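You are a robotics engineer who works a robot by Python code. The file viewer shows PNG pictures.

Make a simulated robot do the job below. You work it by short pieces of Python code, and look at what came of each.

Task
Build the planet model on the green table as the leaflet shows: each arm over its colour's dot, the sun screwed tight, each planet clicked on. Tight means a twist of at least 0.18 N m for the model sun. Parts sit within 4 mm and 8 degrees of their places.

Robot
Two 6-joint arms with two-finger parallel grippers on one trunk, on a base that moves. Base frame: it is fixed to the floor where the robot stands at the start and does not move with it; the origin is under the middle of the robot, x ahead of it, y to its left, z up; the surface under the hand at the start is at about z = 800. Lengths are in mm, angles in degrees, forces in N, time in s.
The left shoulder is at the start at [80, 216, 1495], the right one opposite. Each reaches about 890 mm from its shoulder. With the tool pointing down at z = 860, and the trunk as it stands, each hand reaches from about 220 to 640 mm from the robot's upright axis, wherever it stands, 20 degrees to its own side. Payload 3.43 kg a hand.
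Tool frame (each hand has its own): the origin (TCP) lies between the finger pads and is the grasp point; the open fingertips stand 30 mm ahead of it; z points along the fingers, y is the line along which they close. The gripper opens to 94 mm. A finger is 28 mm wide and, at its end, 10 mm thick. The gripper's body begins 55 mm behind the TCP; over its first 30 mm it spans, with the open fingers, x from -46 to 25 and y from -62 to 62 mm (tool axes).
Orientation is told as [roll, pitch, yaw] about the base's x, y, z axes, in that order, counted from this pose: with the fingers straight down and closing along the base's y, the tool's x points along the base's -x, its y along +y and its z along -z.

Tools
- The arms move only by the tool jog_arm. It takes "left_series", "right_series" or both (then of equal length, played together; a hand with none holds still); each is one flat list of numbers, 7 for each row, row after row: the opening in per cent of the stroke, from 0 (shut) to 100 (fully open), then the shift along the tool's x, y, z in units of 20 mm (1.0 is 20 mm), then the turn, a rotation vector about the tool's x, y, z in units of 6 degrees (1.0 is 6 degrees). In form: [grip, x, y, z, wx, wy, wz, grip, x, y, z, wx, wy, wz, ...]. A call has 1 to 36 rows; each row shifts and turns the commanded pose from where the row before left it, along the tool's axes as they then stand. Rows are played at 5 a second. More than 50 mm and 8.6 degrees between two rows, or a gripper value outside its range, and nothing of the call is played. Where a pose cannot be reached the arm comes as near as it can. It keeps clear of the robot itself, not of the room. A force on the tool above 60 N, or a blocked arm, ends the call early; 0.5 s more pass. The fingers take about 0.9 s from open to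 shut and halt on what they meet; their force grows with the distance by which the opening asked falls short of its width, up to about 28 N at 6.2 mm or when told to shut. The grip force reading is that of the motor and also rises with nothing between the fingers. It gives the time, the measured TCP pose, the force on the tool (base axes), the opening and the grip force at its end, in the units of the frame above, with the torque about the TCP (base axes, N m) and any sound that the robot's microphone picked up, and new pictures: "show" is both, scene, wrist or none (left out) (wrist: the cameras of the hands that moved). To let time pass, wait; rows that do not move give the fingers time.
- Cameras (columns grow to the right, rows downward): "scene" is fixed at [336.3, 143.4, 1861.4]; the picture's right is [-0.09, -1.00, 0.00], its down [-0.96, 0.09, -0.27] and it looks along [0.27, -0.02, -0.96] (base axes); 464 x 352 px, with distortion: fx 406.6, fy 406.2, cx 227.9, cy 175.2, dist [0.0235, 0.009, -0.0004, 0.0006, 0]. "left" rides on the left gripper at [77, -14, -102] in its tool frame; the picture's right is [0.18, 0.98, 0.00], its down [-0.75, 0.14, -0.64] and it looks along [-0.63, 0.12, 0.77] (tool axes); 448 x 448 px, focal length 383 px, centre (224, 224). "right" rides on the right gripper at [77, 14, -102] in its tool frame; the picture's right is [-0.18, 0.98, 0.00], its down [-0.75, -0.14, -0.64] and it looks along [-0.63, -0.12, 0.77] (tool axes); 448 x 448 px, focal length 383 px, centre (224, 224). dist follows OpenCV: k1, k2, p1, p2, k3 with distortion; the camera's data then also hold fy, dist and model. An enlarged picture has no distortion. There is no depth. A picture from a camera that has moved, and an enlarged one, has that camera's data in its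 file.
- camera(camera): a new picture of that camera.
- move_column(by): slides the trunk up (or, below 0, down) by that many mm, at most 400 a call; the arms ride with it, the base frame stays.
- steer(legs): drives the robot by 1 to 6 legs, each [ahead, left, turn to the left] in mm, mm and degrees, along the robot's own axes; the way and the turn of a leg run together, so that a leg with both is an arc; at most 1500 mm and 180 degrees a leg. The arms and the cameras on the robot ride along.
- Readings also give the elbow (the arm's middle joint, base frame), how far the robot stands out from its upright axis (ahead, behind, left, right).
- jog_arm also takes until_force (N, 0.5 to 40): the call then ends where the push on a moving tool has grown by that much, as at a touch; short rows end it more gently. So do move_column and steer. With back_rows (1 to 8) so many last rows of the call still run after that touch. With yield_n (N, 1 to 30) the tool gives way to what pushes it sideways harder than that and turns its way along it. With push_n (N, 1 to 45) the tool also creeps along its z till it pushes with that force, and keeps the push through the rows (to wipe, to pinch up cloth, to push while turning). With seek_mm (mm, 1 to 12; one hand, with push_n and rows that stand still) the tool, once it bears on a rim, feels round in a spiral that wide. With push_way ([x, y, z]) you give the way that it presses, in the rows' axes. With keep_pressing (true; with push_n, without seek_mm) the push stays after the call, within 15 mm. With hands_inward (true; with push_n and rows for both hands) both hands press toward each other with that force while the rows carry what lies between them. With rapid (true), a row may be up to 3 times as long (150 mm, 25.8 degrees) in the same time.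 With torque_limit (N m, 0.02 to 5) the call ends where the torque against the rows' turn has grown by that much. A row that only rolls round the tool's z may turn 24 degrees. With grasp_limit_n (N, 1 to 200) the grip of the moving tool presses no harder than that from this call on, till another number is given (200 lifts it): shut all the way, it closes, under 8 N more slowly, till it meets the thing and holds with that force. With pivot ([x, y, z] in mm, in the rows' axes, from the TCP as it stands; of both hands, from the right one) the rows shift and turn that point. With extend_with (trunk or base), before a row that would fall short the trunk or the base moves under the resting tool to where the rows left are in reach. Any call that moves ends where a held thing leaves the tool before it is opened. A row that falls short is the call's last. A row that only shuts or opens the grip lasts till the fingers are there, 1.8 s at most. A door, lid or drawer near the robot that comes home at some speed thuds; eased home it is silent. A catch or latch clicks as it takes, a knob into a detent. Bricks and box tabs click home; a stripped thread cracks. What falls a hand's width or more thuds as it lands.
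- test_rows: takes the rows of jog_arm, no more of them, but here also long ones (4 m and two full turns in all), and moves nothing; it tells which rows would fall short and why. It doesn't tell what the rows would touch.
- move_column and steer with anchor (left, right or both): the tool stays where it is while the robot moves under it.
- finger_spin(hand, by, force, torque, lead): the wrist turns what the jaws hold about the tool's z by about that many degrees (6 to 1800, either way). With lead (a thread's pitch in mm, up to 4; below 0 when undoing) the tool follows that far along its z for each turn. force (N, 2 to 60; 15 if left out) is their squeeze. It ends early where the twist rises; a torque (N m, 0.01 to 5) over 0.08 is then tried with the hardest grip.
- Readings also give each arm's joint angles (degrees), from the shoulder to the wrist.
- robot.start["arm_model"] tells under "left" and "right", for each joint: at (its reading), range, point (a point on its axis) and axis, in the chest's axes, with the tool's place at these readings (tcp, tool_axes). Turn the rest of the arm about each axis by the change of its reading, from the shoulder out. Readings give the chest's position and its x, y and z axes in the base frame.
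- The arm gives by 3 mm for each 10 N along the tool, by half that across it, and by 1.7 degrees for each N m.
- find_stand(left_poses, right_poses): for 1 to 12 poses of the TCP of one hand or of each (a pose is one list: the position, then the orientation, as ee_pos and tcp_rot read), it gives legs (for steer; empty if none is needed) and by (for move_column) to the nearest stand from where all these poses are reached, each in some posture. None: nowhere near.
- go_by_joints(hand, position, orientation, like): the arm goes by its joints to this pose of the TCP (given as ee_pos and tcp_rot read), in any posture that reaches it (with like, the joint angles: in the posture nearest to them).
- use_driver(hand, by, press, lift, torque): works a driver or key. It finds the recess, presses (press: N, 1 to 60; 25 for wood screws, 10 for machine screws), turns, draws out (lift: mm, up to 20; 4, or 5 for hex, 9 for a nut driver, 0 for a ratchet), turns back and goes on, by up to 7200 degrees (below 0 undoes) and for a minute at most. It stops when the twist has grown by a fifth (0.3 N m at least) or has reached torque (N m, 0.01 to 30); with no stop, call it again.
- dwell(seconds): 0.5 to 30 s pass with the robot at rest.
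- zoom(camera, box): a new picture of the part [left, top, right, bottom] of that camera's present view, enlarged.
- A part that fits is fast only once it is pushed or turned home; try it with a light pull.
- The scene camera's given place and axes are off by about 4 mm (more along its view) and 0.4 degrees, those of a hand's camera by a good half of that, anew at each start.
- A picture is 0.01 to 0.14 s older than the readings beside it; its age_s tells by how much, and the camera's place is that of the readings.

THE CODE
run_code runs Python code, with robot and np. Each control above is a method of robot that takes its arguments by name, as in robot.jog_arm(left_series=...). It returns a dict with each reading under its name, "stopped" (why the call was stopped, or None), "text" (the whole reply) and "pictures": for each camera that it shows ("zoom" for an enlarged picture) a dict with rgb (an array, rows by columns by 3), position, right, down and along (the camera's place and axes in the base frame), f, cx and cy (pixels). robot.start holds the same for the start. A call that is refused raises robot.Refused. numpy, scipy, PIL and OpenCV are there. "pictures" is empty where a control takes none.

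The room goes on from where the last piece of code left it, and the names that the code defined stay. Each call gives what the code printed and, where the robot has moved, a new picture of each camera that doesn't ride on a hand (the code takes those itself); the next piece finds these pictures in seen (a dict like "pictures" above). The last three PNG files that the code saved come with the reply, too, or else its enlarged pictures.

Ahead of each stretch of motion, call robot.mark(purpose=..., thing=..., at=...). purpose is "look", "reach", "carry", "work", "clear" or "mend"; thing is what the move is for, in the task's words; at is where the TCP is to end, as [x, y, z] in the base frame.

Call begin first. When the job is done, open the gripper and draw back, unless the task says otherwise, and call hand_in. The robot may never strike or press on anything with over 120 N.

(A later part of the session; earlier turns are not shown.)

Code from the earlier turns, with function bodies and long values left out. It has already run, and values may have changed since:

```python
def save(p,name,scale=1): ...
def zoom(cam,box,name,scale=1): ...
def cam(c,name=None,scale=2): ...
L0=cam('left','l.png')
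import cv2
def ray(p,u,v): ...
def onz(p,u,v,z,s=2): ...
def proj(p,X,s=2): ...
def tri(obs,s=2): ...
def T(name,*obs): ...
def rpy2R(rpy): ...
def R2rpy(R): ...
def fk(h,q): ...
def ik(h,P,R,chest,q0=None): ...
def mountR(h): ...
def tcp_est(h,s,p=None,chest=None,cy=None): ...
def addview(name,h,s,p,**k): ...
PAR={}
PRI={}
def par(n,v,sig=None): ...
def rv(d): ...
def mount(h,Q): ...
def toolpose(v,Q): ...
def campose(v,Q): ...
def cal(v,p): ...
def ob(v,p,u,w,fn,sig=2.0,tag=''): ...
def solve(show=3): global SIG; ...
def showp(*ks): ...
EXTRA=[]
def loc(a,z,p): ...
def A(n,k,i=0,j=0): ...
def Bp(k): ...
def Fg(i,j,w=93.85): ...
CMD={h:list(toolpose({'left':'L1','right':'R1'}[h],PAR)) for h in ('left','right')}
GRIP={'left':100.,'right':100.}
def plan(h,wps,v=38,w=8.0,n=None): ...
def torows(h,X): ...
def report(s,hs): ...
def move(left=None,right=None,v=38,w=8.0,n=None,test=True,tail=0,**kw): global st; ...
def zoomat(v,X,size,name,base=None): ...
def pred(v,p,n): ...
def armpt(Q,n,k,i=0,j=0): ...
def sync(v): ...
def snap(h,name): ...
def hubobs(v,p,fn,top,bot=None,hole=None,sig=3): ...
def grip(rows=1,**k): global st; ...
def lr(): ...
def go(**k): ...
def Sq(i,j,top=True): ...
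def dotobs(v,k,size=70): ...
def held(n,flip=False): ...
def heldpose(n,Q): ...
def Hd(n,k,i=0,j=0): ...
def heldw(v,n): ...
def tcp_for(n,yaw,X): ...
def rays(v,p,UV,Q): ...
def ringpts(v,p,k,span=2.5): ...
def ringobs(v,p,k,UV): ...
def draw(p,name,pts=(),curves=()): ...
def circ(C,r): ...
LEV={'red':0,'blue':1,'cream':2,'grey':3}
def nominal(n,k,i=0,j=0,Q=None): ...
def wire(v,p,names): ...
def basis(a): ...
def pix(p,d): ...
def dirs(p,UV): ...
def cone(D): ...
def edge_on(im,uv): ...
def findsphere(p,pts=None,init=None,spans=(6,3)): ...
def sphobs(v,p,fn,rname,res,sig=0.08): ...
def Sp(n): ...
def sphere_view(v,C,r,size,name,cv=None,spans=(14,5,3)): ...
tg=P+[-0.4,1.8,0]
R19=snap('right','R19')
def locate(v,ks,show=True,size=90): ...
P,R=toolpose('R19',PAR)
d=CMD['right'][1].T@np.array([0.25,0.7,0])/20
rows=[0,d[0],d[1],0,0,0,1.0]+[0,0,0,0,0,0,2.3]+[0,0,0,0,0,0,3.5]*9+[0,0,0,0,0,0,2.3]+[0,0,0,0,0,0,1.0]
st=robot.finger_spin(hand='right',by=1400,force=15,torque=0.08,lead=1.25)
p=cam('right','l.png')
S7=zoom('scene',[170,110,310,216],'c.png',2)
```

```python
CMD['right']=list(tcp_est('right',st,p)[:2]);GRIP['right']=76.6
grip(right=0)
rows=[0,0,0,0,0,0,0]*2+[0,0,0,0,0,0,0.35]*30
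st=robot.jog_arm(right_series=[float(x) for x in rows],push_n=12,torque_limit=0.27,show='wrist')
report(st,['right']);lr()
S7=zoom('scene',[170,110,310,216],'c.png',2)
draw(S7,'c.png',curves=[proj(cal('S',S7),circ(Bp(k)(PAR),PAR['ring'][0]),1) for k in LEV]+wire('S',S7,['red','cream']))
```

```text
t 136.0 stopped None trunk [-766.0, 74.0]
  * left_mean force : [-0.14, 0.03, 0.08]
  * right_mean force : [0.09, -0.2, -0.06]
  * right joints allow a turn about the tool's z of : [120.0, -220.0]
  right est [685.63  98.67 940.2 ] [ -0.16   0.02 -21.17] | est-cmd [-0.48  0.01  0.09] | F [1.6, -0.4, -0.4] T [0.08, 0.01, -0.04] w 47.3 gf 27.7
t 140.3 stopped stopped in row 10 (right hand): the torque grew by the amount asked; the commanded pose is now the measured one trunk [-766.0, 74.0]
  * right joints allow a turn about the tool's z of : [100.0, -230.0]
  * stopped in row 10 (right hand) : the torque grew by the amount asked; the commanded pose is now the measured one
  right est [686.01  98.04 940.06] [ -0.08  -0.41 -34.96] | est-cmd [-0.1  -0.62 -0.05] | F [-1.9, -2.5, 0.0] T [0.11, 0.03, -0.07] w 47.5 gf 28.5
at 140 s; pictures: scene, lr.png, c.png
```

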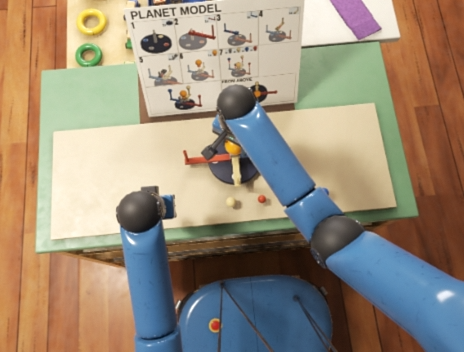

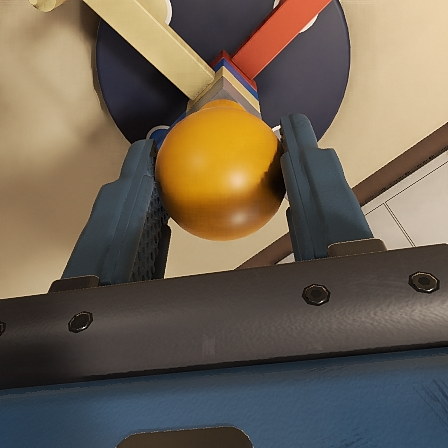

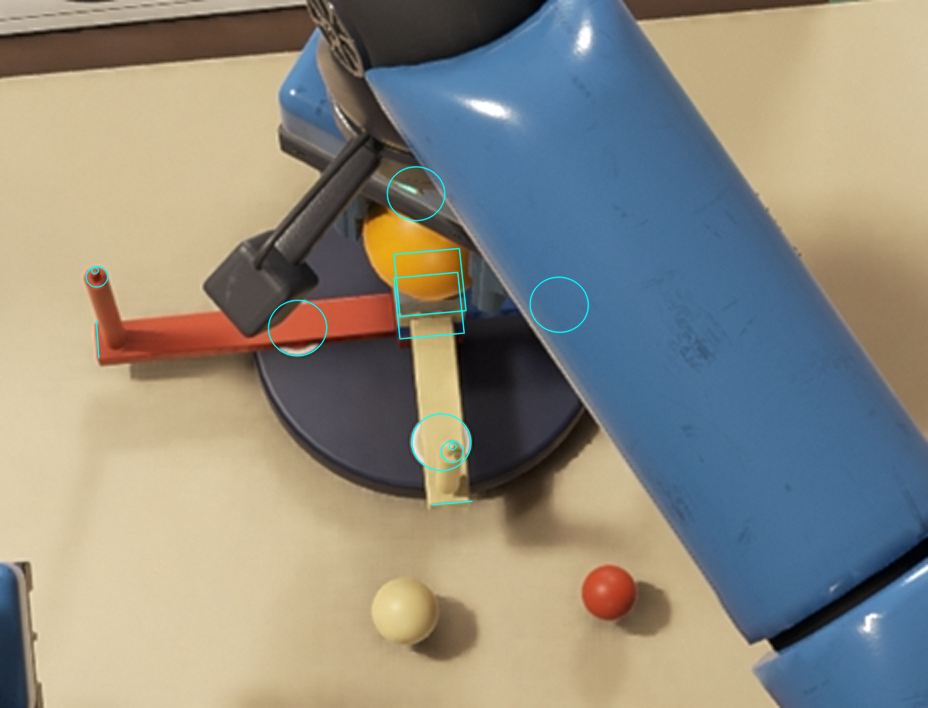

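```python
rows=[0,0,0,0,0,0,0.1]*3+[0,0,0,0,0,0,0]
st=robot.jog_arm(right_series=[float(x) for x in rows],torque_limit=0.3,show='wrist')
report(st,['right']);print(st['right_joint angles'])
S7=zoom('scene',[170,110,310,216],'c.png',2)
draw(S7,'c.png',curves=[proj(cal('S',S7),circ(Bp(k)(PAR),PAR['ring'][0]),1) for k in LEV]+wire('S',S7,['red','cream']))
```

```text
t 141.6 stopped None trunk [-766.0, 74.0]
  * right joints allow a turn about the tool's z of : [100.0, -230.0]
  right est [685.94  98.27 940.38] [ -0.11  -0.26 -35.99] | est-cmd [-0.17 -0.38  0.27] | F [-3.3, 0.1, -0.6] T [0.03, 0.01, 0.2] w 47.5 gf 27.8
[-29.1, 28.1, 0.0, 70.8, -0.3, -98.9, 64.9]
at 142 s; pictures: scene, c.png
```

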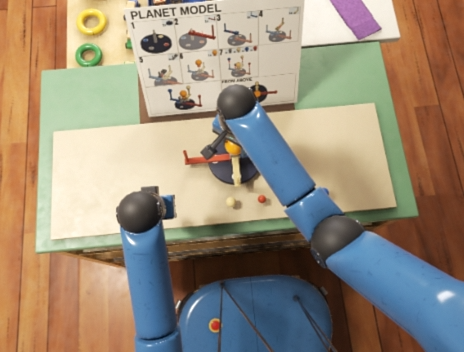

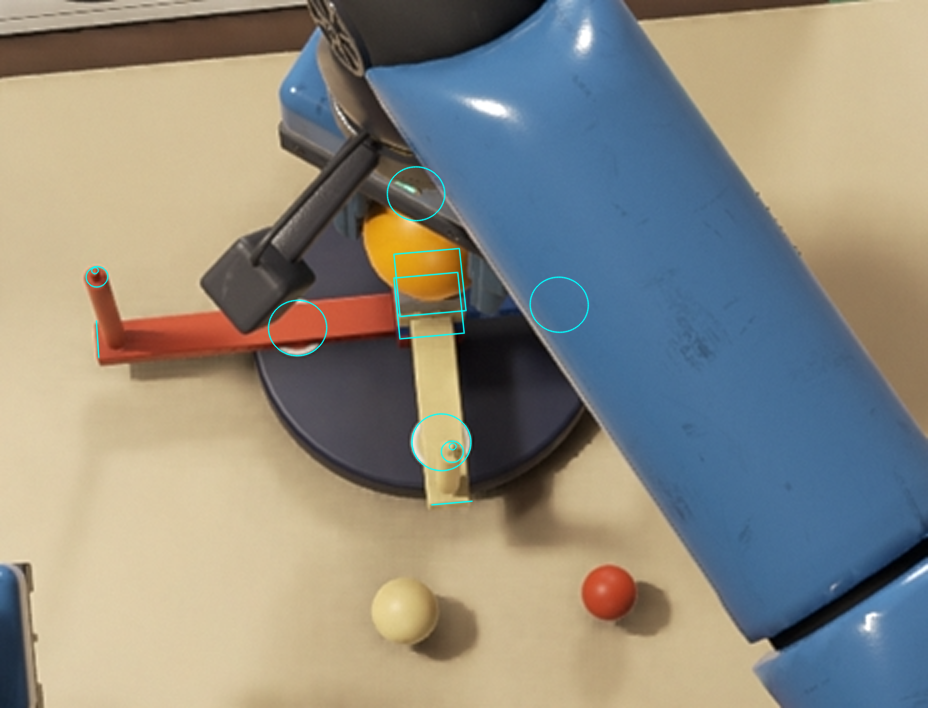

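```python
st=robot.jog_arm(right_series=[0.,0,0,0,0,0,0.1]*2,torque_limit=0.14,show='wrist')
report(st,['right'])
tz=[st['right_torque'][2]]
for i in range(2):
    s_=robot.dwell(seconds=0.5);tz.append(s_['right_torque'][2])
print(tz,s_['right_joint angles'])
S8=zoom('scene',[170,110,310,216],'c.png',2)
draw(S8,'c.png',curves=[proj(cal('S',S8),circ(Bp(k)(PAR),PAR['ring'][0]),1) for k in LEV]+wire('S',S8,['red','cream']))
```

```text
t 142.3 stopped None trunk [-766.0, 74.0]
  * right joints allow a turn about the tool's z of : [100.0, -230.0]
  right est [686.29  98.12 939.74] [ -0.14  -0.22 -37.06] | est-cmd [ 0.18 -0.54 -0.37] | F [-4.1, -0.5, -0.1] T [0.08, -0.05, 0.31] w 47.5 gf 28.0
[0.31, 0.23, 0.18] [-29.0, 28.1, 0.0, 70.7, -0.2, -98.9, 66.2]
at 143 s; pictures: scene, c.png
```

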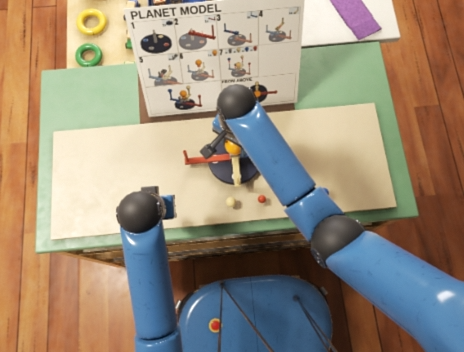

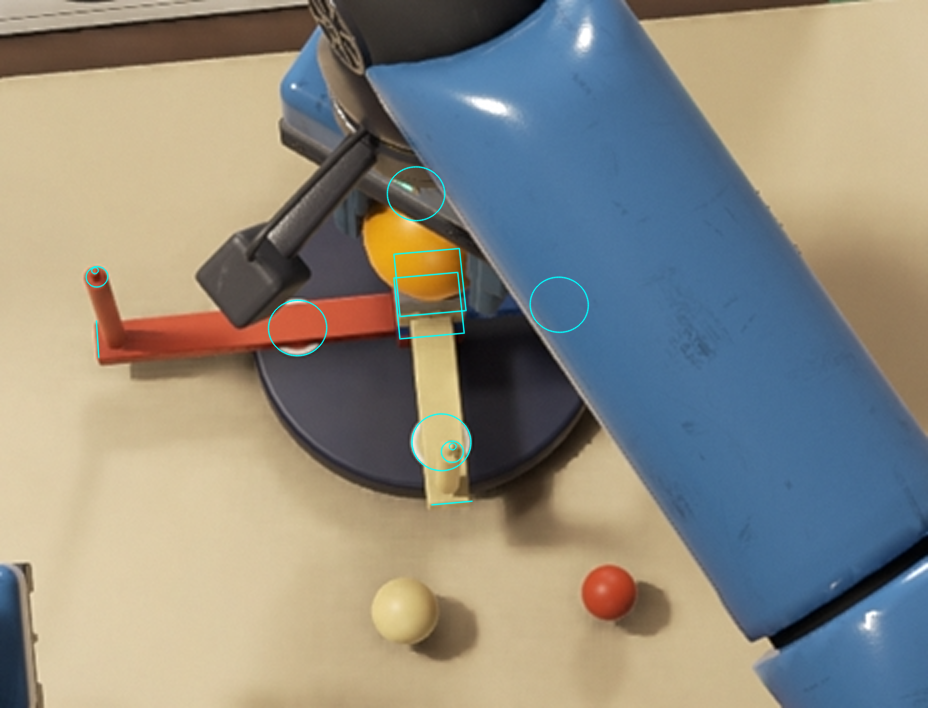

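```python
CMD['right']=list(tcp_est('right',st,st['pictures']['right'])[:2])
CMD['right'][0]+=[0.3,0,0];CMD['right'][1]=rpy2R([-0.1,-0.3,-37.9])
robot.mark(purpose='clear',thing='sun',at=[686,98,988])
grip(right=66)
snap('right','R20');sync('R20')
LEAN=[0,-15,0];RL=rpy2R(LEAN)
def tcp_at(C,R=RL,c=(0,0,22)): return np.array(C)-R@np.array(c,float)
C=Sp('grey')(PAR)
robot.mark(purpose='reach',thing='grey planet',at=tcp_at(C).tolist())
go(right=[([686,98,984],[0,0,-37],66),([625,25,975],[0,-8,-18],55),(tcp_at(C,c=(0,0,85)),LEAN,42),(tcp_at(C,c=(0,0,44)),LEAN,38)],v=32)
R21=snap('right','R21');lr()
def intool(h,res,r):
    mp,mr=mount(h,PAR);return mp+mr@res[0]*r/np.sin(res[1])
p,res=sphere_view('R21',C,PAR['s_grey'][0],80,'a.png',spans=(22,6,3));print(intool('right',res,PAR['s_grey'][0]))
S9=zoom('scene',[175,113,295,204],'c.png',2)
draw(S9,'c.png',curves=[proj(cal('S',S9),circ(Bp(k)(PAR),PAR['ring'][0]),1) for k in LEV]+wire('S',S9,list(LEV)))
SP={n:zoomat('S',nominal(n,'post'),60,'/tmp/x.png') for n in LEV}
```

```text
t 144.8 stopped None trunk [-766.0, 74.0]
  * left_mean force : [-0.02, 0.0, -0.01]
  * right_mean force : [-0.85, -0.16, 0.0]
  * right joints allow a turn about the tool's z of : [100.0, -230.0]
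  right est [688.25  98.04 938.35] [ -0.1   -0.37 -37.95] | est-cmd [ 1.66 -0.08 -1.39] | F [-0.9, 0.2, 0.8] T [0.01, -0.03, -0.03] w 62.6 gf 0.1
R20 [688.25  98.04 938.35] [ -0.1   -0.37 -37.95] [[0.3, 0.1, 0.0], [-0.3, 1.0, -0.0], [0.1, -1.1, -0.0]]
test: every row is in reach
t 147.8 stopped None trunk [-766.0, 74.0]
  * right joints allow a turn about the tool's z of : [150.0, -190.0]
  right est [552.4  -41.72 865.7 ] [ -0.07 -14.93   0.23] | est-cmd [-1.26 -1.03 -1.22] | F [-0.1, -0.1, 0.3] T [-0.03, 0.02, 0.0] w 35.6 gf 0.1
R21 [552.4  -41.72 865.7 ] [ -0.07 -14.93   0.23] [[-0.4, -0.4, -0.9], [-0.3, 1.2, 0.7], [0.7, -0.8, 0.2]]
R21 sphere seen at [566.05 -40.91 824.6 ] pred [565.04 -40.68 824.43] 89
[-2.6   0.8  43.23]
at 148 s; pictures: scene, a.png, c.png, x.png
```

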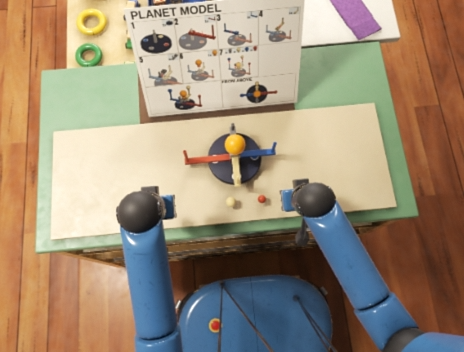

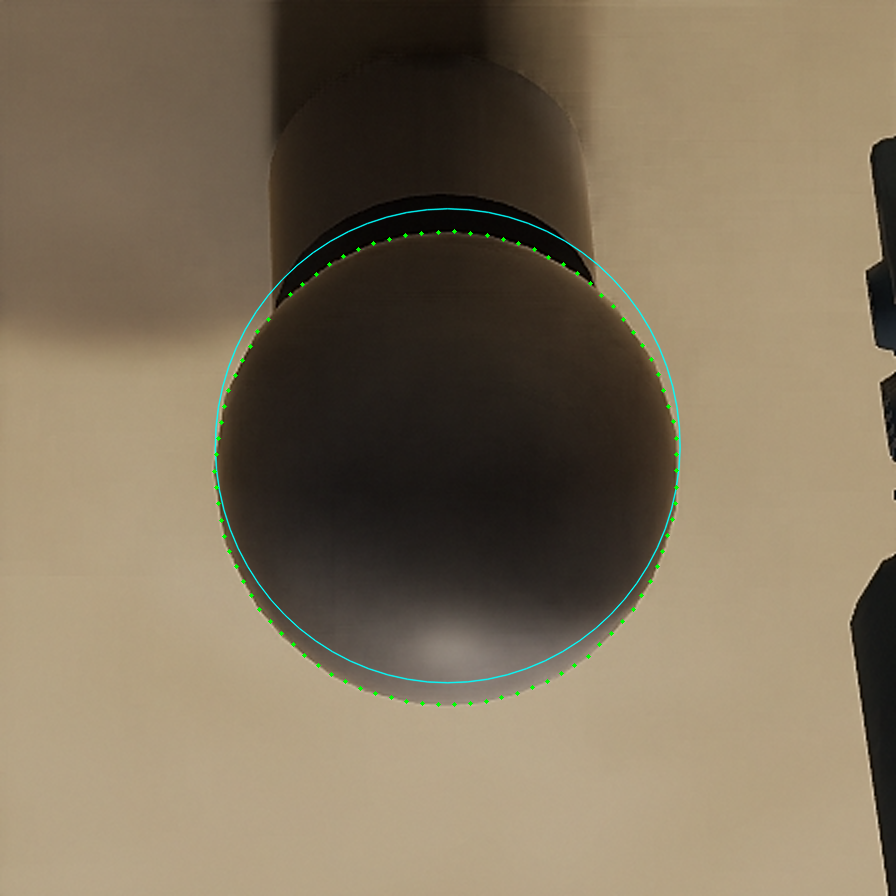

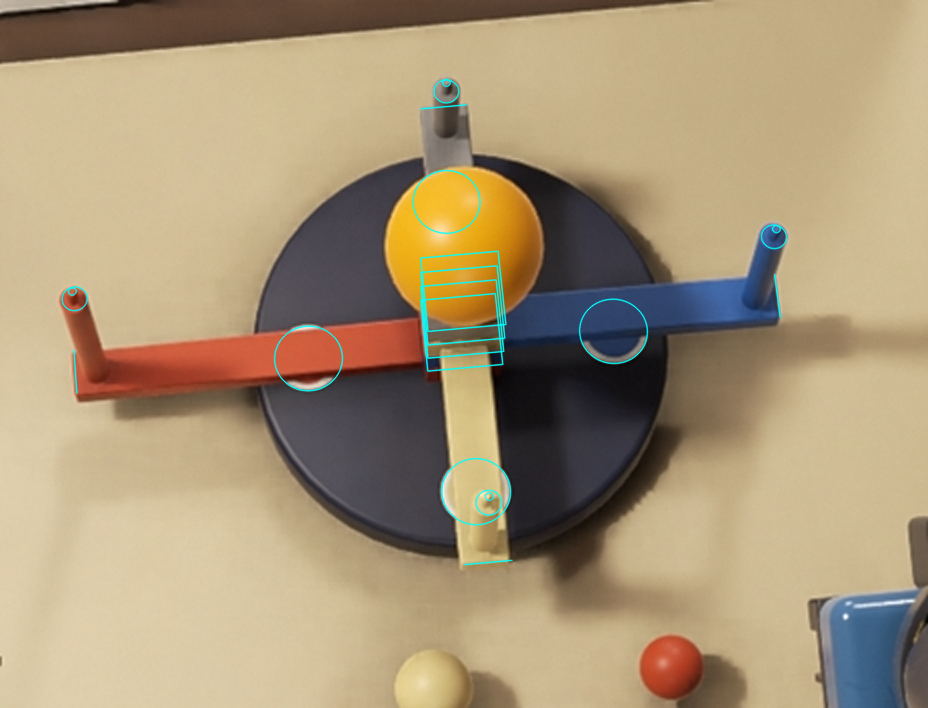

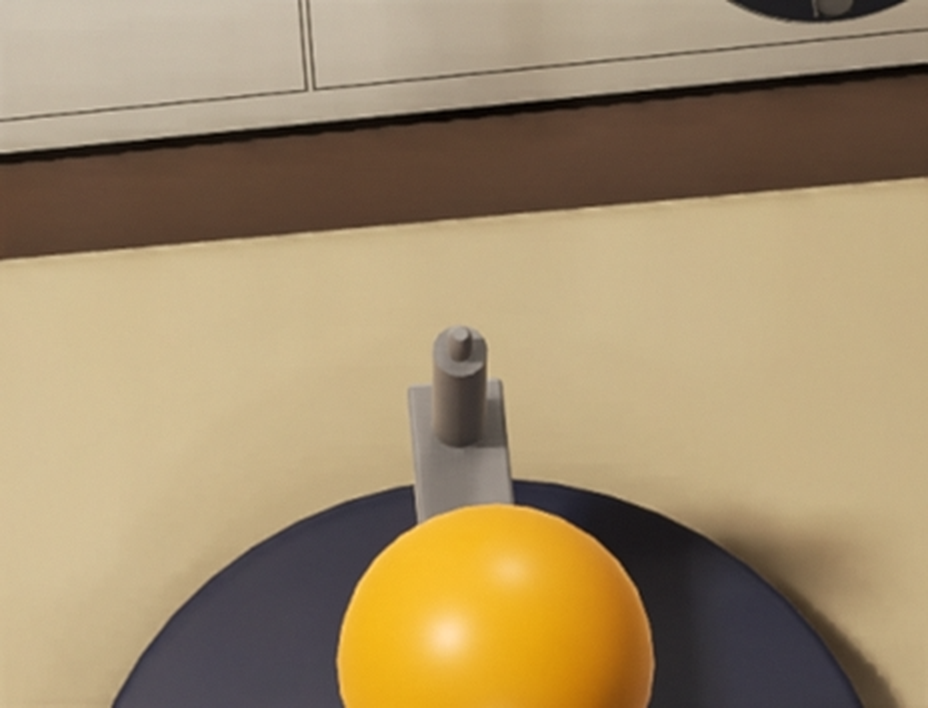

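```python
sphobs('R21',p,Sp('grey'),'s_grey',res,.1)
def toolsphere(h,c,r,size,name,spans=(22,6,3)):
    mp,mr=mount(h,PAR);cc=(np.array(c)-mp)@mr;d=np.linalg.norm(cc);u,w=pix(L0,cc);w-=size*.12
    p=zoom(h,[int(round(x)) for x in(u-size/2,w-size/2,u+size/2,w+size/2)],name,2)
    res=findsphere(p,init=(cc/d,np.arcsin(r/d)),spans=spans);draw(p,name,res[2])
    c=intool(h,res,r);print(h,'sphere in tool',c,len(res[2]));return p,res,c
def tstep(h,d,g=None): return (CMD[h][0]+CMD[h][1]@np.array(d,float),None,g)
go(right=[tstep('right',[-2.3,0.9,12],34),tstep('right',[-2.3,0.9,21.2],30)],v=12)
R22=snap('right','R22')
p,res,c=toolsphere('right',[0,0,22],PAR['s_grey'][0],110,'a.png')
```

```text
test: every row is in reach
t 149.0 stopped None trunk [-766.0, 74.0]
  * right joints allow a turn about the tool's z of : [150.0, -190.0]
  right est [560.15 -40.98 846.64] [  0.03 -14.96   0.27] | est-cmd [-1.22 -1.2  -0.41] | F [-0.3, -1.1, -0.3] T [-0.01, 0.06, 0.04] w 27.9 gf 0.0
R22 [560.15 -40.98 846.64] [  0.03 -14.96   0.27] [[-0.4, -0.6, -0.3], [0.2, 1.1, 0.5], [0.3, -0.5, -0.2]]
right sphere in tool [ 0.1   0.22 22.74] 88
at 149 s; pictures: scene, a.png
```

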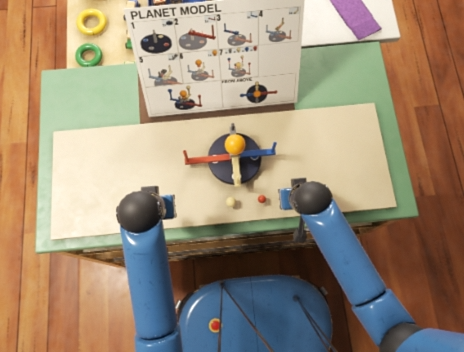

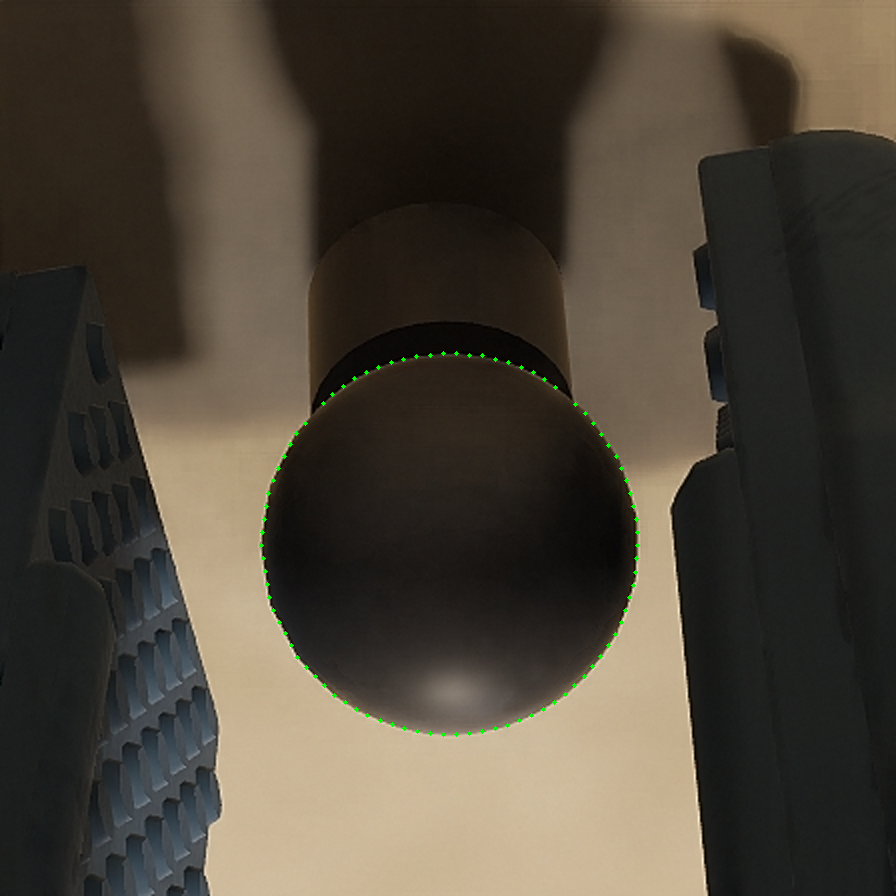

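```python
sphobs('R22',p,Sp('grey'),'s_grey',res,.1);G0=(p,res,c)
grip(right=0)
p,res,c=toolsphere('right',c,PAR['s_grey'][0],110,'b.png')
CMD['right'][0]=CMD['right'][0]+[-1.7,-1.0,-0.5]
PIN={n:nominal(n,'pin') for n in LEV};print(PIN)
Cg=PIN['grey']+[0,0,PAR['s_grey'][1]]
robot.mark(purpose='carry',thing='grey planet',at=tcp_at(Cg-[0,0,7],c=c).tolist())
assert 14<st['right_gripper_width']<19
go(right=[(tcp_at([570,-38,880],c=c),LEAN,None),(tcp_at([650,15,972],c=c),LEAN,None),(tcp_at([735,80,976],c=c),LEAN,None),(tcp_at(Cg+[0,0,25],c=c),LEAN,None),(tcp_at(Cg+[0,0,12],c=c),LEAN,None)],v=32)
R23=snap('right','R23');lr()
p,res,c=toolsphere('right',c,PAR['s_grey'][0],110,'b.png')
R23a=zoomat('R23',PIN['grey']+[0,0,8],90,'a.png');print(proj(cal('R23',R23a),[PIN['grey'],nominal('grey','post')]))
```

```text
t 149.8 stopped None trunk [-766.0, 74.0]
  * left_mean force : [-0.18, -0.26, -0.03]
  * right_mean force : [-0.09, 0.0, 0.04]
  * right joints allow a turn about the tool's z of : [150.0, -190.0]
  right est [559.82 -41.13 847.56] [ -0.06 -14.88   0.29] | est-cmd [-1.54 -1.34  0.51] | F [0.7, 0.0, 0.1] T [0.02, 0.0, 0.01] w 16.4 gf 27.8
right sphere in tool [ 0.53 -0.15 22.79] 51
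{'red': array([685.51, 222.99, 914.35]), 'blue': array([685.  ,  -1.67, 914.46]), 'cream': array([605.52,  98.3 , 915.09]), 'grey': array([745.21,  97.98, 914.17])}
test: every row is in reach
t 152.9 stopped None trunk [-766.0, 74.0]
  * right joints allow a turn about the tool's z of : [140.0, -200.0]
  right est [739.82  98.62 964.03] [  0.04 -14.94   0.31] | est-cmd [-0.01  0.49 -0.73] | F [-0.4, 0.1, 0.4] T [-0.02, 0.0, 0.01] w 16.4 gf 28.2
R23 [739.82  98.62 964.03] [  0.04 -14.94   0.31] [[-0.8, -1.2, -0.0], [0.1, 1.4, -0.3], [0.7, -0.2, 0.4]]
right sphere in tool [ 0.52 -0.17 22.79] 55
[[439.61 323.17]
 [433.86 219.57]]
at 153 s; pictures: scene, lr.png, b.png, a.png
```

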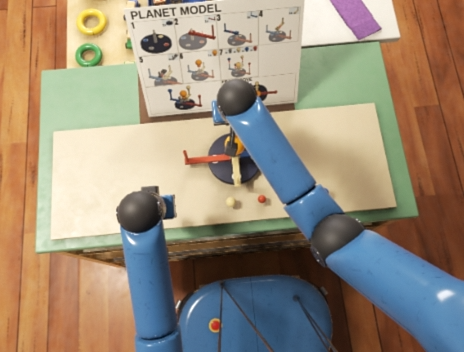

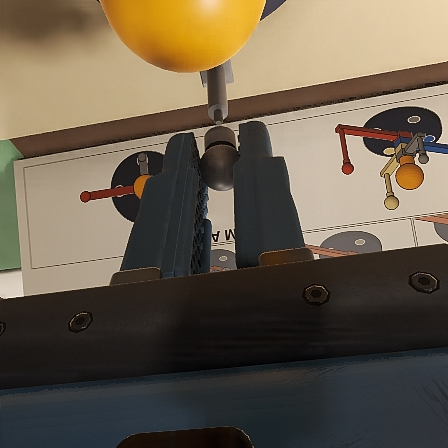

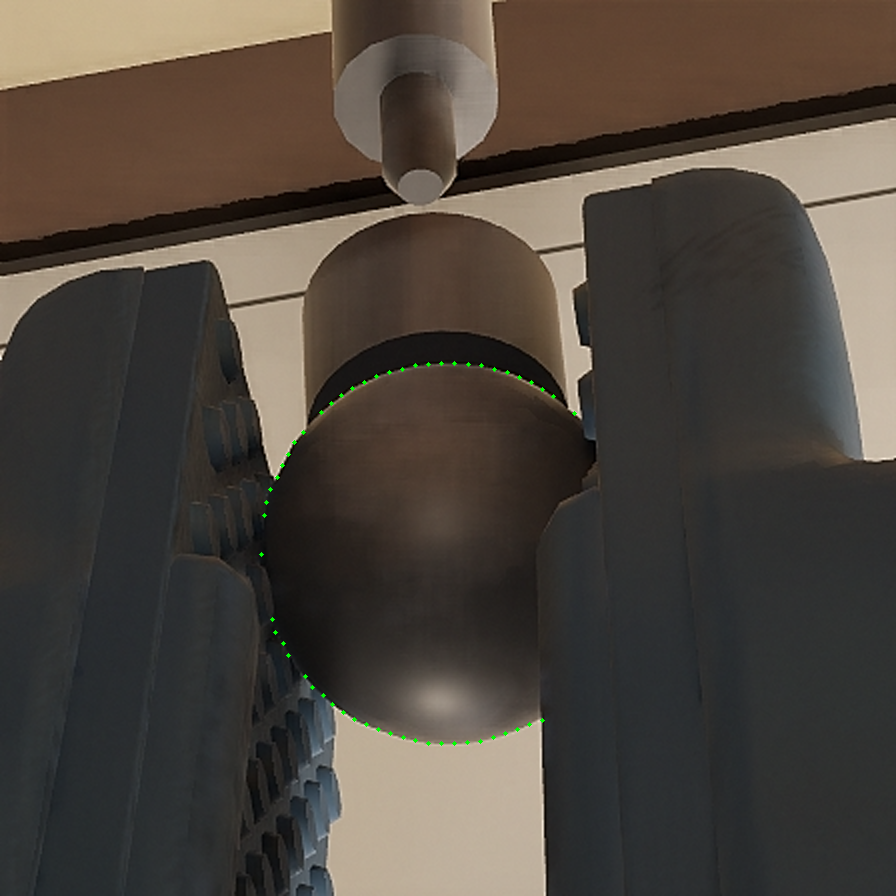

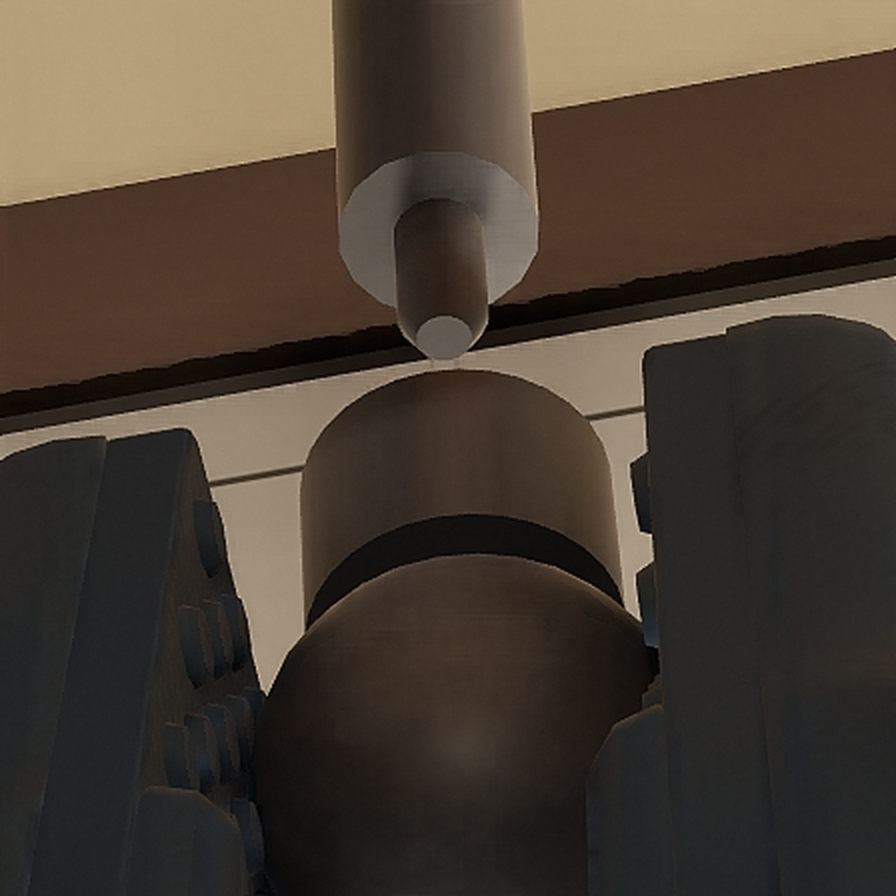

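```python
for n in LEV: par('k_'+n,[0,0,0],[.8,.8,.4])
def Pin(n,k='pin'): return lambda Q: nominal(n,k,Q=Q)+Q['k_'+n]
par('k_sun',[0,0,0],[.2,.2,.4])
SunC=lambda Q: loc(Q['base'],Q['zt'][0],(0,0,Q['bd'][1]+56+Q['s_sun'][1]))+Q['k_sun']
ob('S',SP['grey'],461,333,Pin('grey'));ob('S',SP['grey'],460,351,Pin('grey','post'),1.5)
ob('R23',R23a,444,338,Pin('grey'));ob('R23',R23a,438.5,233,Pin('grey','post'),3)
PRI['v_R23']=(np.zeros(6),np.array([.7,.7,.7,.1,.1,.1]))
ps,rs=sphere_view('R23',SunC(PAR),PAR['s_sun'][0],190,'a.png');sphobs('R23',ps,SunC,'s_sun',rs,.25)
par('c_grey',c,3);sphobs('right',p,lambda Q:Q['c_grey'],'s_grey',res,.06)
EXTRA.append(lambda Q:((toolpose('R22',Q)[0]+toolpose('R22',Q)[1]@Q['c_grey'])[2]-Sp('grey')(Q)[2])/0.3)
solve();showp('v_R23','k_grey','c_grey','s_grey','k_sun')
def gap(v,n):
    P,R=toolpose(v,PAR);N=P+R@PAR['c_'+n]-[0,0,PAR['s_'+n][1]];d=Pin(n)(PAR)-N
    print('tcp',P,'neck',N,'pin',Pin(n)(PAR),'to go',d);return d
d=gap('R23','grey')
save(np.hstack([SP[n]['rgb'][127:227,182:282] for n in('red','blue','cream')]),'b.png',4)
```

```text
R23 sphere seen at [685.89  98.34 922.9 ] pred [685.23  98.12 922.53] 37
rms 0.5192412929981077
v_R23 [-0.25 -0.24  0.08 -0.   -0.02  0.01] +- [0.43 0.28 0.52 0.1  0.1  0.1 ]
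k_grey [ 0.52 -0.16 -0.07] +- [0.36 0.18 0.38]
c_grey [ 0.86 -0.12 22.21] +- [0.28 0.15 0.54]
s_grey [ 8.92 16.79] +- [0.02 0.41]
k_sun [0.11 0.03 0.26] +- [0.19 0.17 0.35]
tcp [739.57  98.38 964.11] neck [744.48  98.3  925.64] pin [745.77  97.77 914.29] to go [  1.29  -0.52 -11.35]
at 153 s; pictures: a.png, b.png
```

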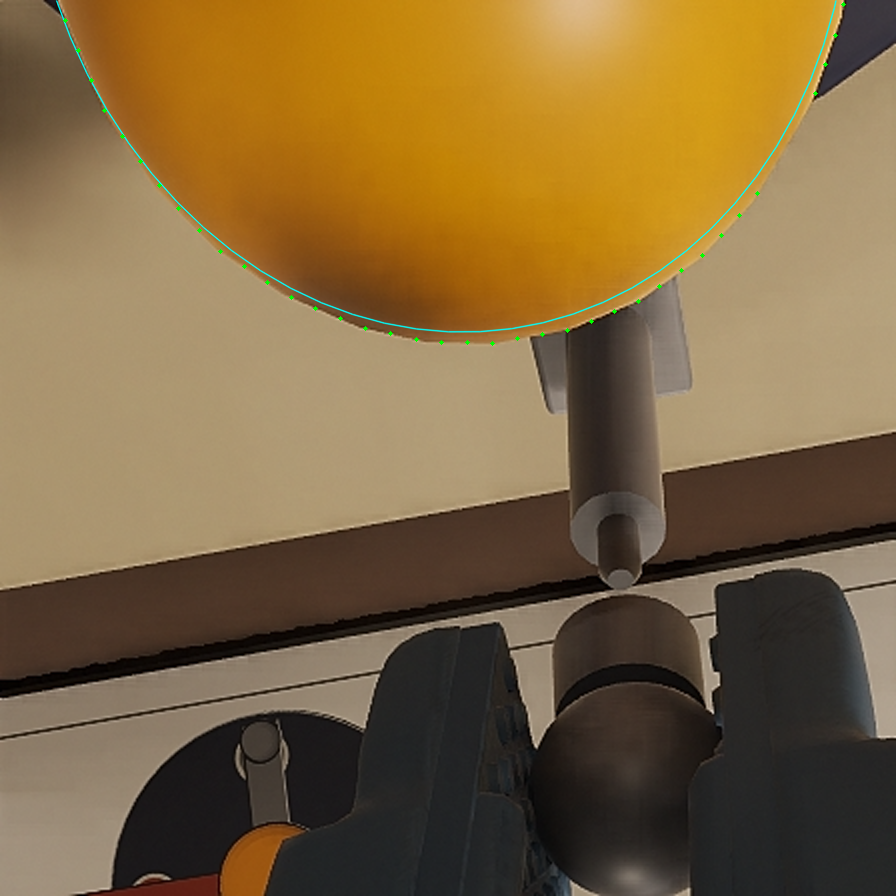

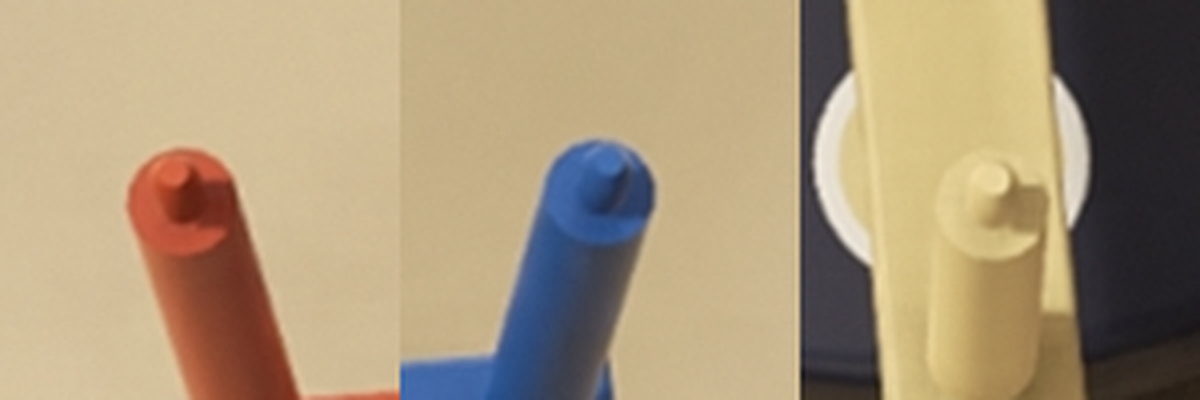

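```python
for n,off,a,b in(('red',0,(175,174),(183,201.5)),('blue',400,(611,159),(600,192)),('cream',800,(993,178),(990,205))):
    ob('S',SP[n],364+(a[0]-off)/2,254+a[1]/2,Pin(n));ob('S',SP[n],364+(b[0]-off)/2,254+b[1]/2,Pin(n,'post'),1.5)
sync('R23')
def wstep(h,d,g=None): return (CMD[h][0]+np.array(d,float),None,g)
go(right=[wstep('right',[1.2,-0.3,-5]),wstep('right',[1.2,-0.3,-9])],v=4)
R24=snap('right','R24')
par('rpost',4.45,.2)
def postobs(v,n,name,p=None):
    C=Pin(n,'post')(PAR);r=PAR['rpost'][0]
    p=p or zoomat(v,C+[0,0,5],80,name);q=cal(v,p);im=cv2.GaussianBlur(p['rgb'].astype(float),(0,0),.8)
    o=q['position'];az=np.arctan2(o[1]-C[1],o[0]-C[0]);C0=C.copy()
    for span in(1.6,.5):
        E=[]
        for a in az+np.radians(np.arange(-100,101,5)):
            e=edge_on(im,proj(q,C+np.outer(r+np.linspace(-span,span,81),[np.cos(a),np.sin(a),0]),1))
            if e is not None: E.append(e)
        UV=np.array(E);o,d=rays(v,p,UV,PAR);X=(o+d*((C[2]-o[2])/d[:,2])[:,None]-C)[:,:2]
        g=np.stack(np.meshgrid(np.arange(-2,2,.03),np.arange(-2,2,.03)),-1).reshape(-1,2)
        e=np.abs(np.linalg.norm(X[None]-g[:,None],axis=2)-r);i=np.minimum(e,.15).sum(1).argmin();m=e[i]<.15;C=C+np.r_[g[i],0]
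    print('post offset',C-C0,m.sum(),len(m));UV=UV[m]
    draw(p,name,UV,[proj(q,circ(C0,r),1)])
    PRI['v_'+v]=(np.zeros(6),np.array([.7,.7,.5,.1,.1,.1]))
    def fn(Q):
        o,d=rays(v,p,UV,Q);C=Pin(n,'post')(Q);X=o+d*((C[2]-o[2])/d[:,2])[:,None]
        return (np.linalg.norm(X-C,axis=1)-Q['rpost'][0])/(0.04*np.sqrt(len(UV)))
    EXTRA.append(fn);return p
postobs('R23','grey','b.png',R23a);postobs('R24','grey','a.png')
ps,rs=sphere_view('R24',SunC(PAR),PAR['s_sun'][0],190,'c.png');sphobs('R24',ps,SunC,'s_sun',rs,.25)
solve();showp('v_R24','rpost');gap('R23','grey');d=gap('R24','grey')
```

```text
test: every row is in reach
t 154.2 stopped None trunk [-766.0, 74.0]
  * right joints allow a turn about the tool's z of : [140.0, -200.0]
  right est [741.41  99.62 956.7 ] [ -0.05 -14.94   0.23] | est-cmd [0.63 1.55 1.59] | F [-0.5, -1.3, 0.2] T [0.03, 0.01, 0.0] w 16.4 gf 27.4
R24 [741.41  99.62 956.7 ] [ -0.05 -14.94   0.23] [[-0.1, 0.2, 0.3], [-0.2, 1.4, 0.1], [0.3, -1.6, -0.4]]
post offset [ 0.08 -0.01  0.  ] 35 39
post offset [1.7 0.8 0. ] 34 38
R24 sphere seen at [686.56  99.06 923.75] pred [685.37  98.09 923.2 ] 38
rms 0.5166287683673414
v_R24 [-1.14 -0.81 -0.36 -0.01  0.01  0.02] +- [0.42 0.27 0.43 0.1  0.09 0.09]
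rpost [4.45] +- [0.05]
tcp [739.72  98.43 964.16] neck [744.6   98.31 925.71] pin [745.8   97.81 914.5 ] to go [  1.2   -0.51 -11.2 ]
tcp [740.26  98.81 956.34] neck [745.12  98.66 917.89] pin [745.8   97.81 914.5 ] to go [ 0.68 -0.85 -3.38]
at 154 s; pictures: scene, b.png, a.png, c.png
```

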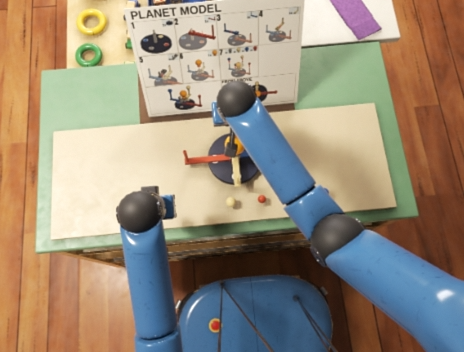

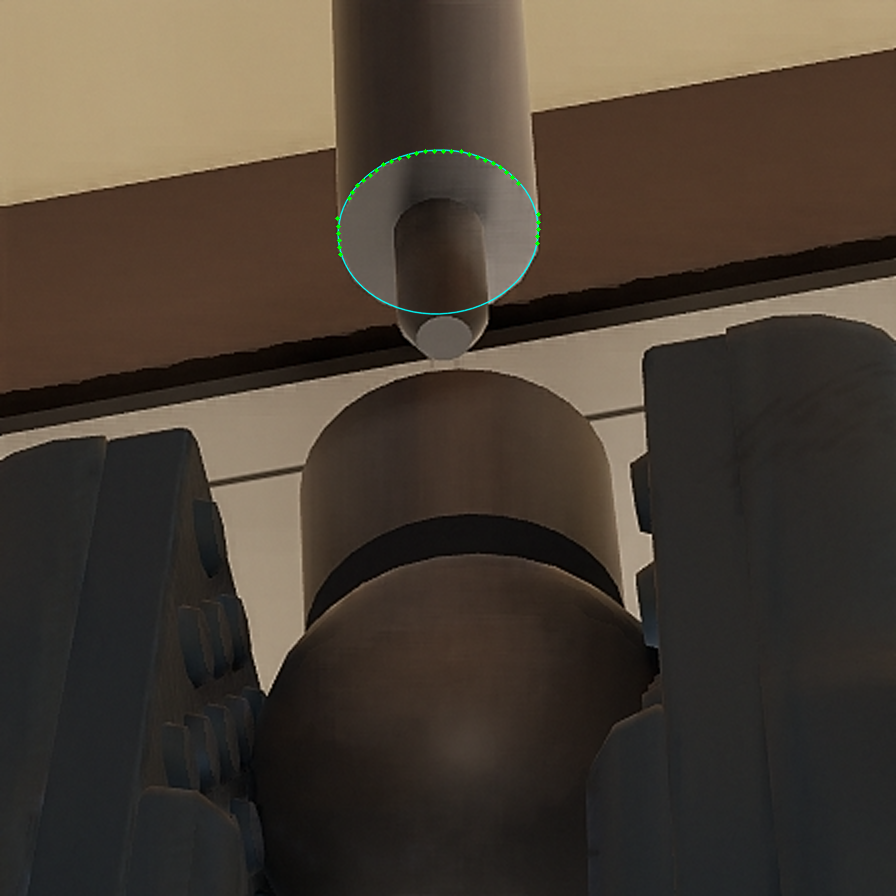

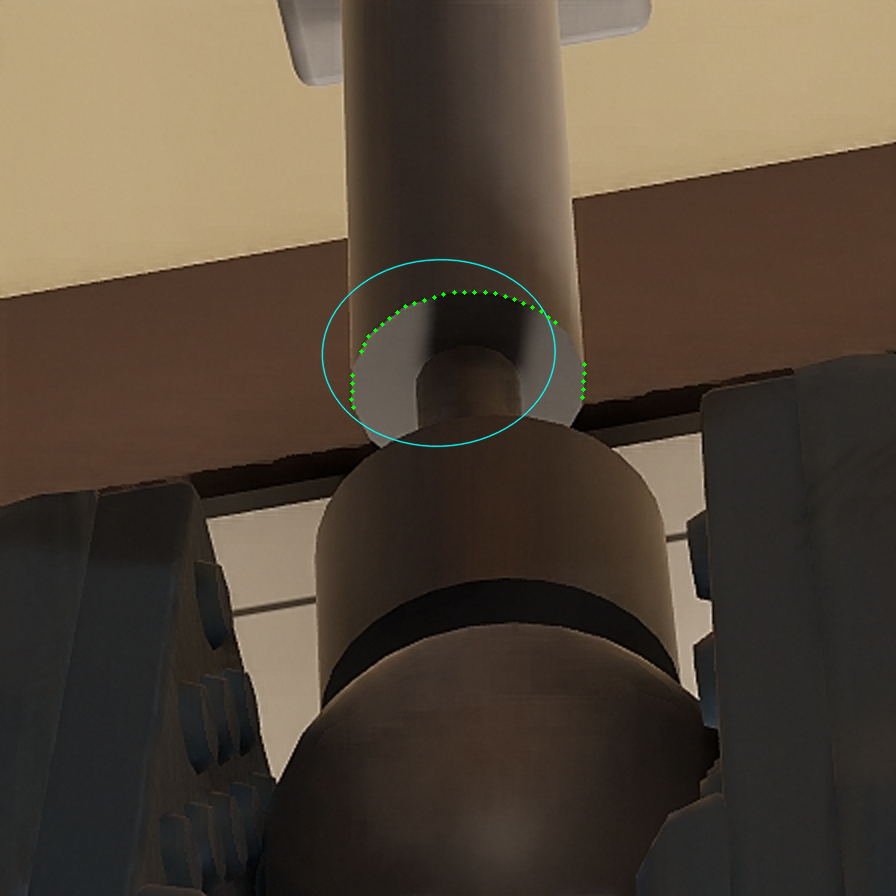

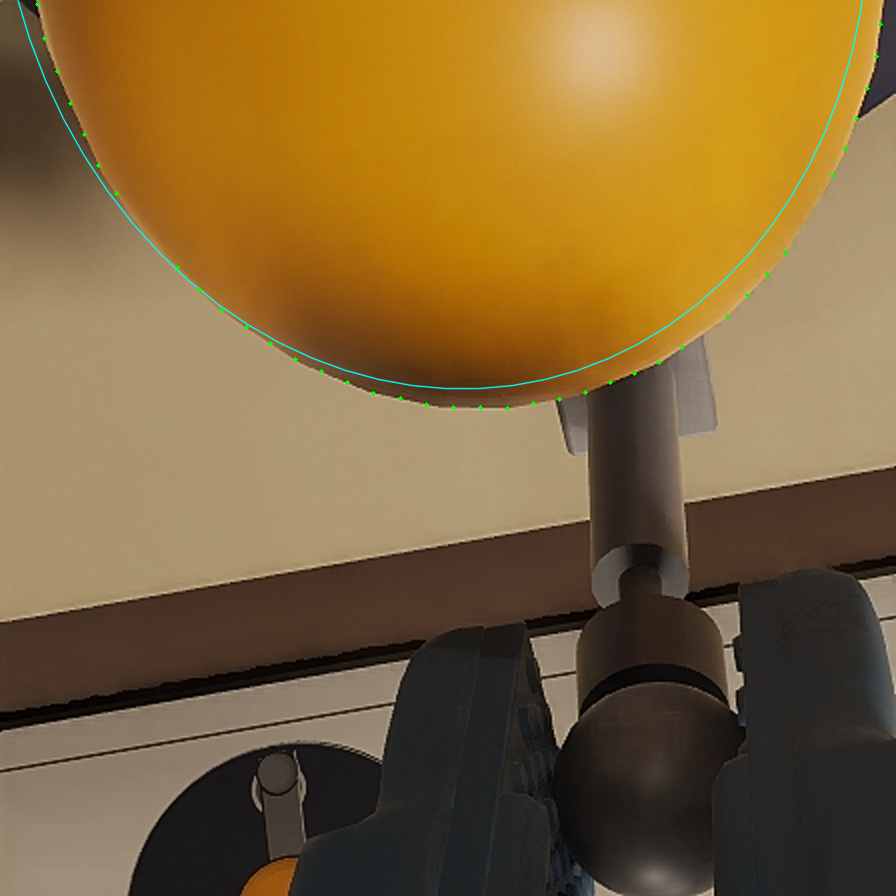

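```python
sync('R24')
robot.mark(purpose='work',thing='grey planet',at=(CMD['right'][0]+[0.6,-0.8,-10.4]).tolist())
go(right=[wstep('right',[0.6,-0.8,-2]),wstep('right',[0.6,-0.8,-15.5])],v=1.6,until_force=16)
R25=snap('right','R25');gap('R25','grey')
p,res,c=toolsphere('right',PAR['c_grey'],PAR['s_grey'][0],110,'b.png')
```

```text
test: every row is in reach
t 156.8 stopped None trunk [-766.0, 74.0]
  * right joints allow a turn about the tool's z of : [140.0, -200.0]
  * heard : snap
  right est [741.45  98.08 945.54] [ -0.02 -15.05   0.22] | est-cmd [0.59 0.07 4.7 ] | F [-4.3, -1.7, 12.1] T [-0.04, 0.05, -0.01] w 16.4 gf 27.6
R25 [741.45  98.08 945.54] [ -0.02 -15.05   0.22] [[-1.4, -0.9, 0.1], [0.3, 1.5, 0.3], [1.2, -0.6, -0.3]]
tcp [741.45  98.08 945.54] neck [746.36  97.94 907.1 ] pin [745.8   97.81 914.5 ] to go [-0.56 -0.14  7.41]
right sphere in tool [ 0.81 -0.17 22.29] 52
at 157 s; pictures: scene, b.png
```

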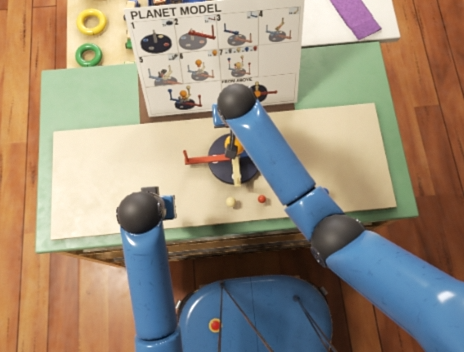

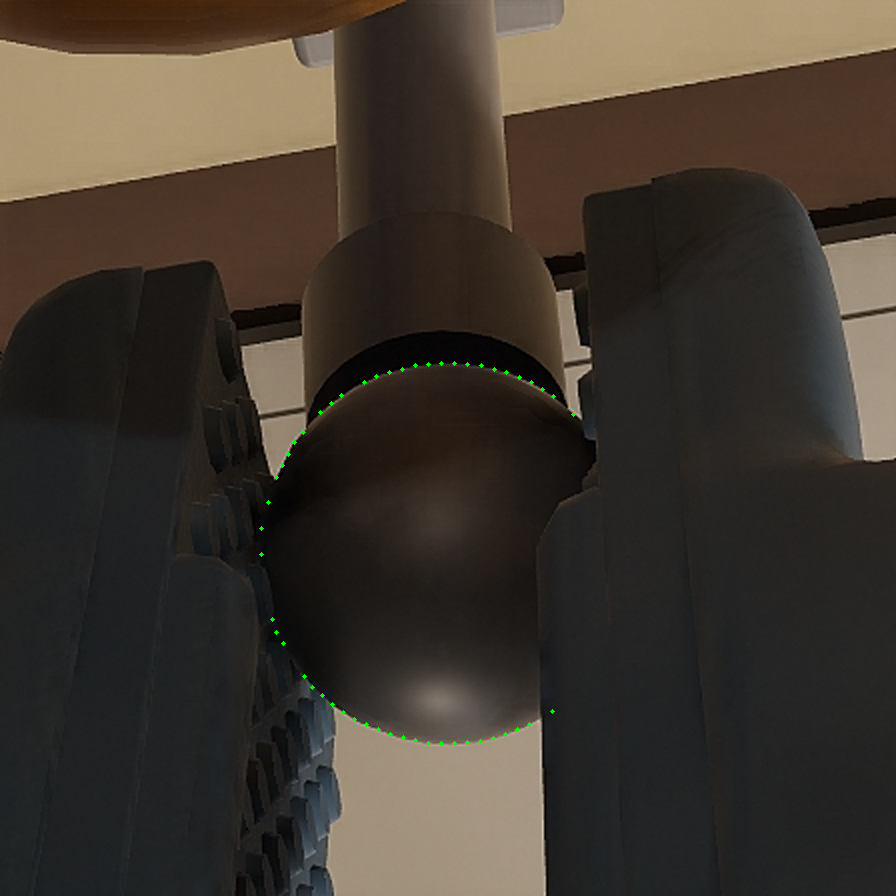

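```python
go(right=[wstep('right',[0,0,5.7])],v=3,tail=2)
R26=snap('right','R26');gap('R26','grey')
p,res,c=toolsphere('right',PAR['c_grey'],PAR['s_grey'][0],110,'b.png')
```

```text
test: every row is in reach
t 158.1 stopped None trunk [-766.0, 74.0]
  * left_mean force : [-0.37, 0.18, 0.34]
  * right_mean force : [-2.38, -0.16, 0.8]
  * right joints allow a turn about the tool's z of : [140.0, -200.0]
  right est [740.51  97.8  945.73] [ -0.01 -14.86   0.23] | est-cmd [-0.35 -0.21 -0.81] | F [-3.0, -0.4, 0.5] T [0.05, 0.04, 0.02] w 16.4 gf 27.1
R26 [740.51  97.8  945.73] [ -0.01 -14.86   0.23] [[-0.4, -0.6, -0.1], [-0.8, 1.1, 0.0], [1.2, -0.5, 0.1]]
tcp [740.51  97.8  945.73] neck [745.34  97.67 907.27] pin [745.8   97.81 914.5 ] to go [0.46 0.14 7.23]
right sphere in tool [ 0.82 -0.16 22.27] 52
at 158 s; pictures: scene, b.png
```

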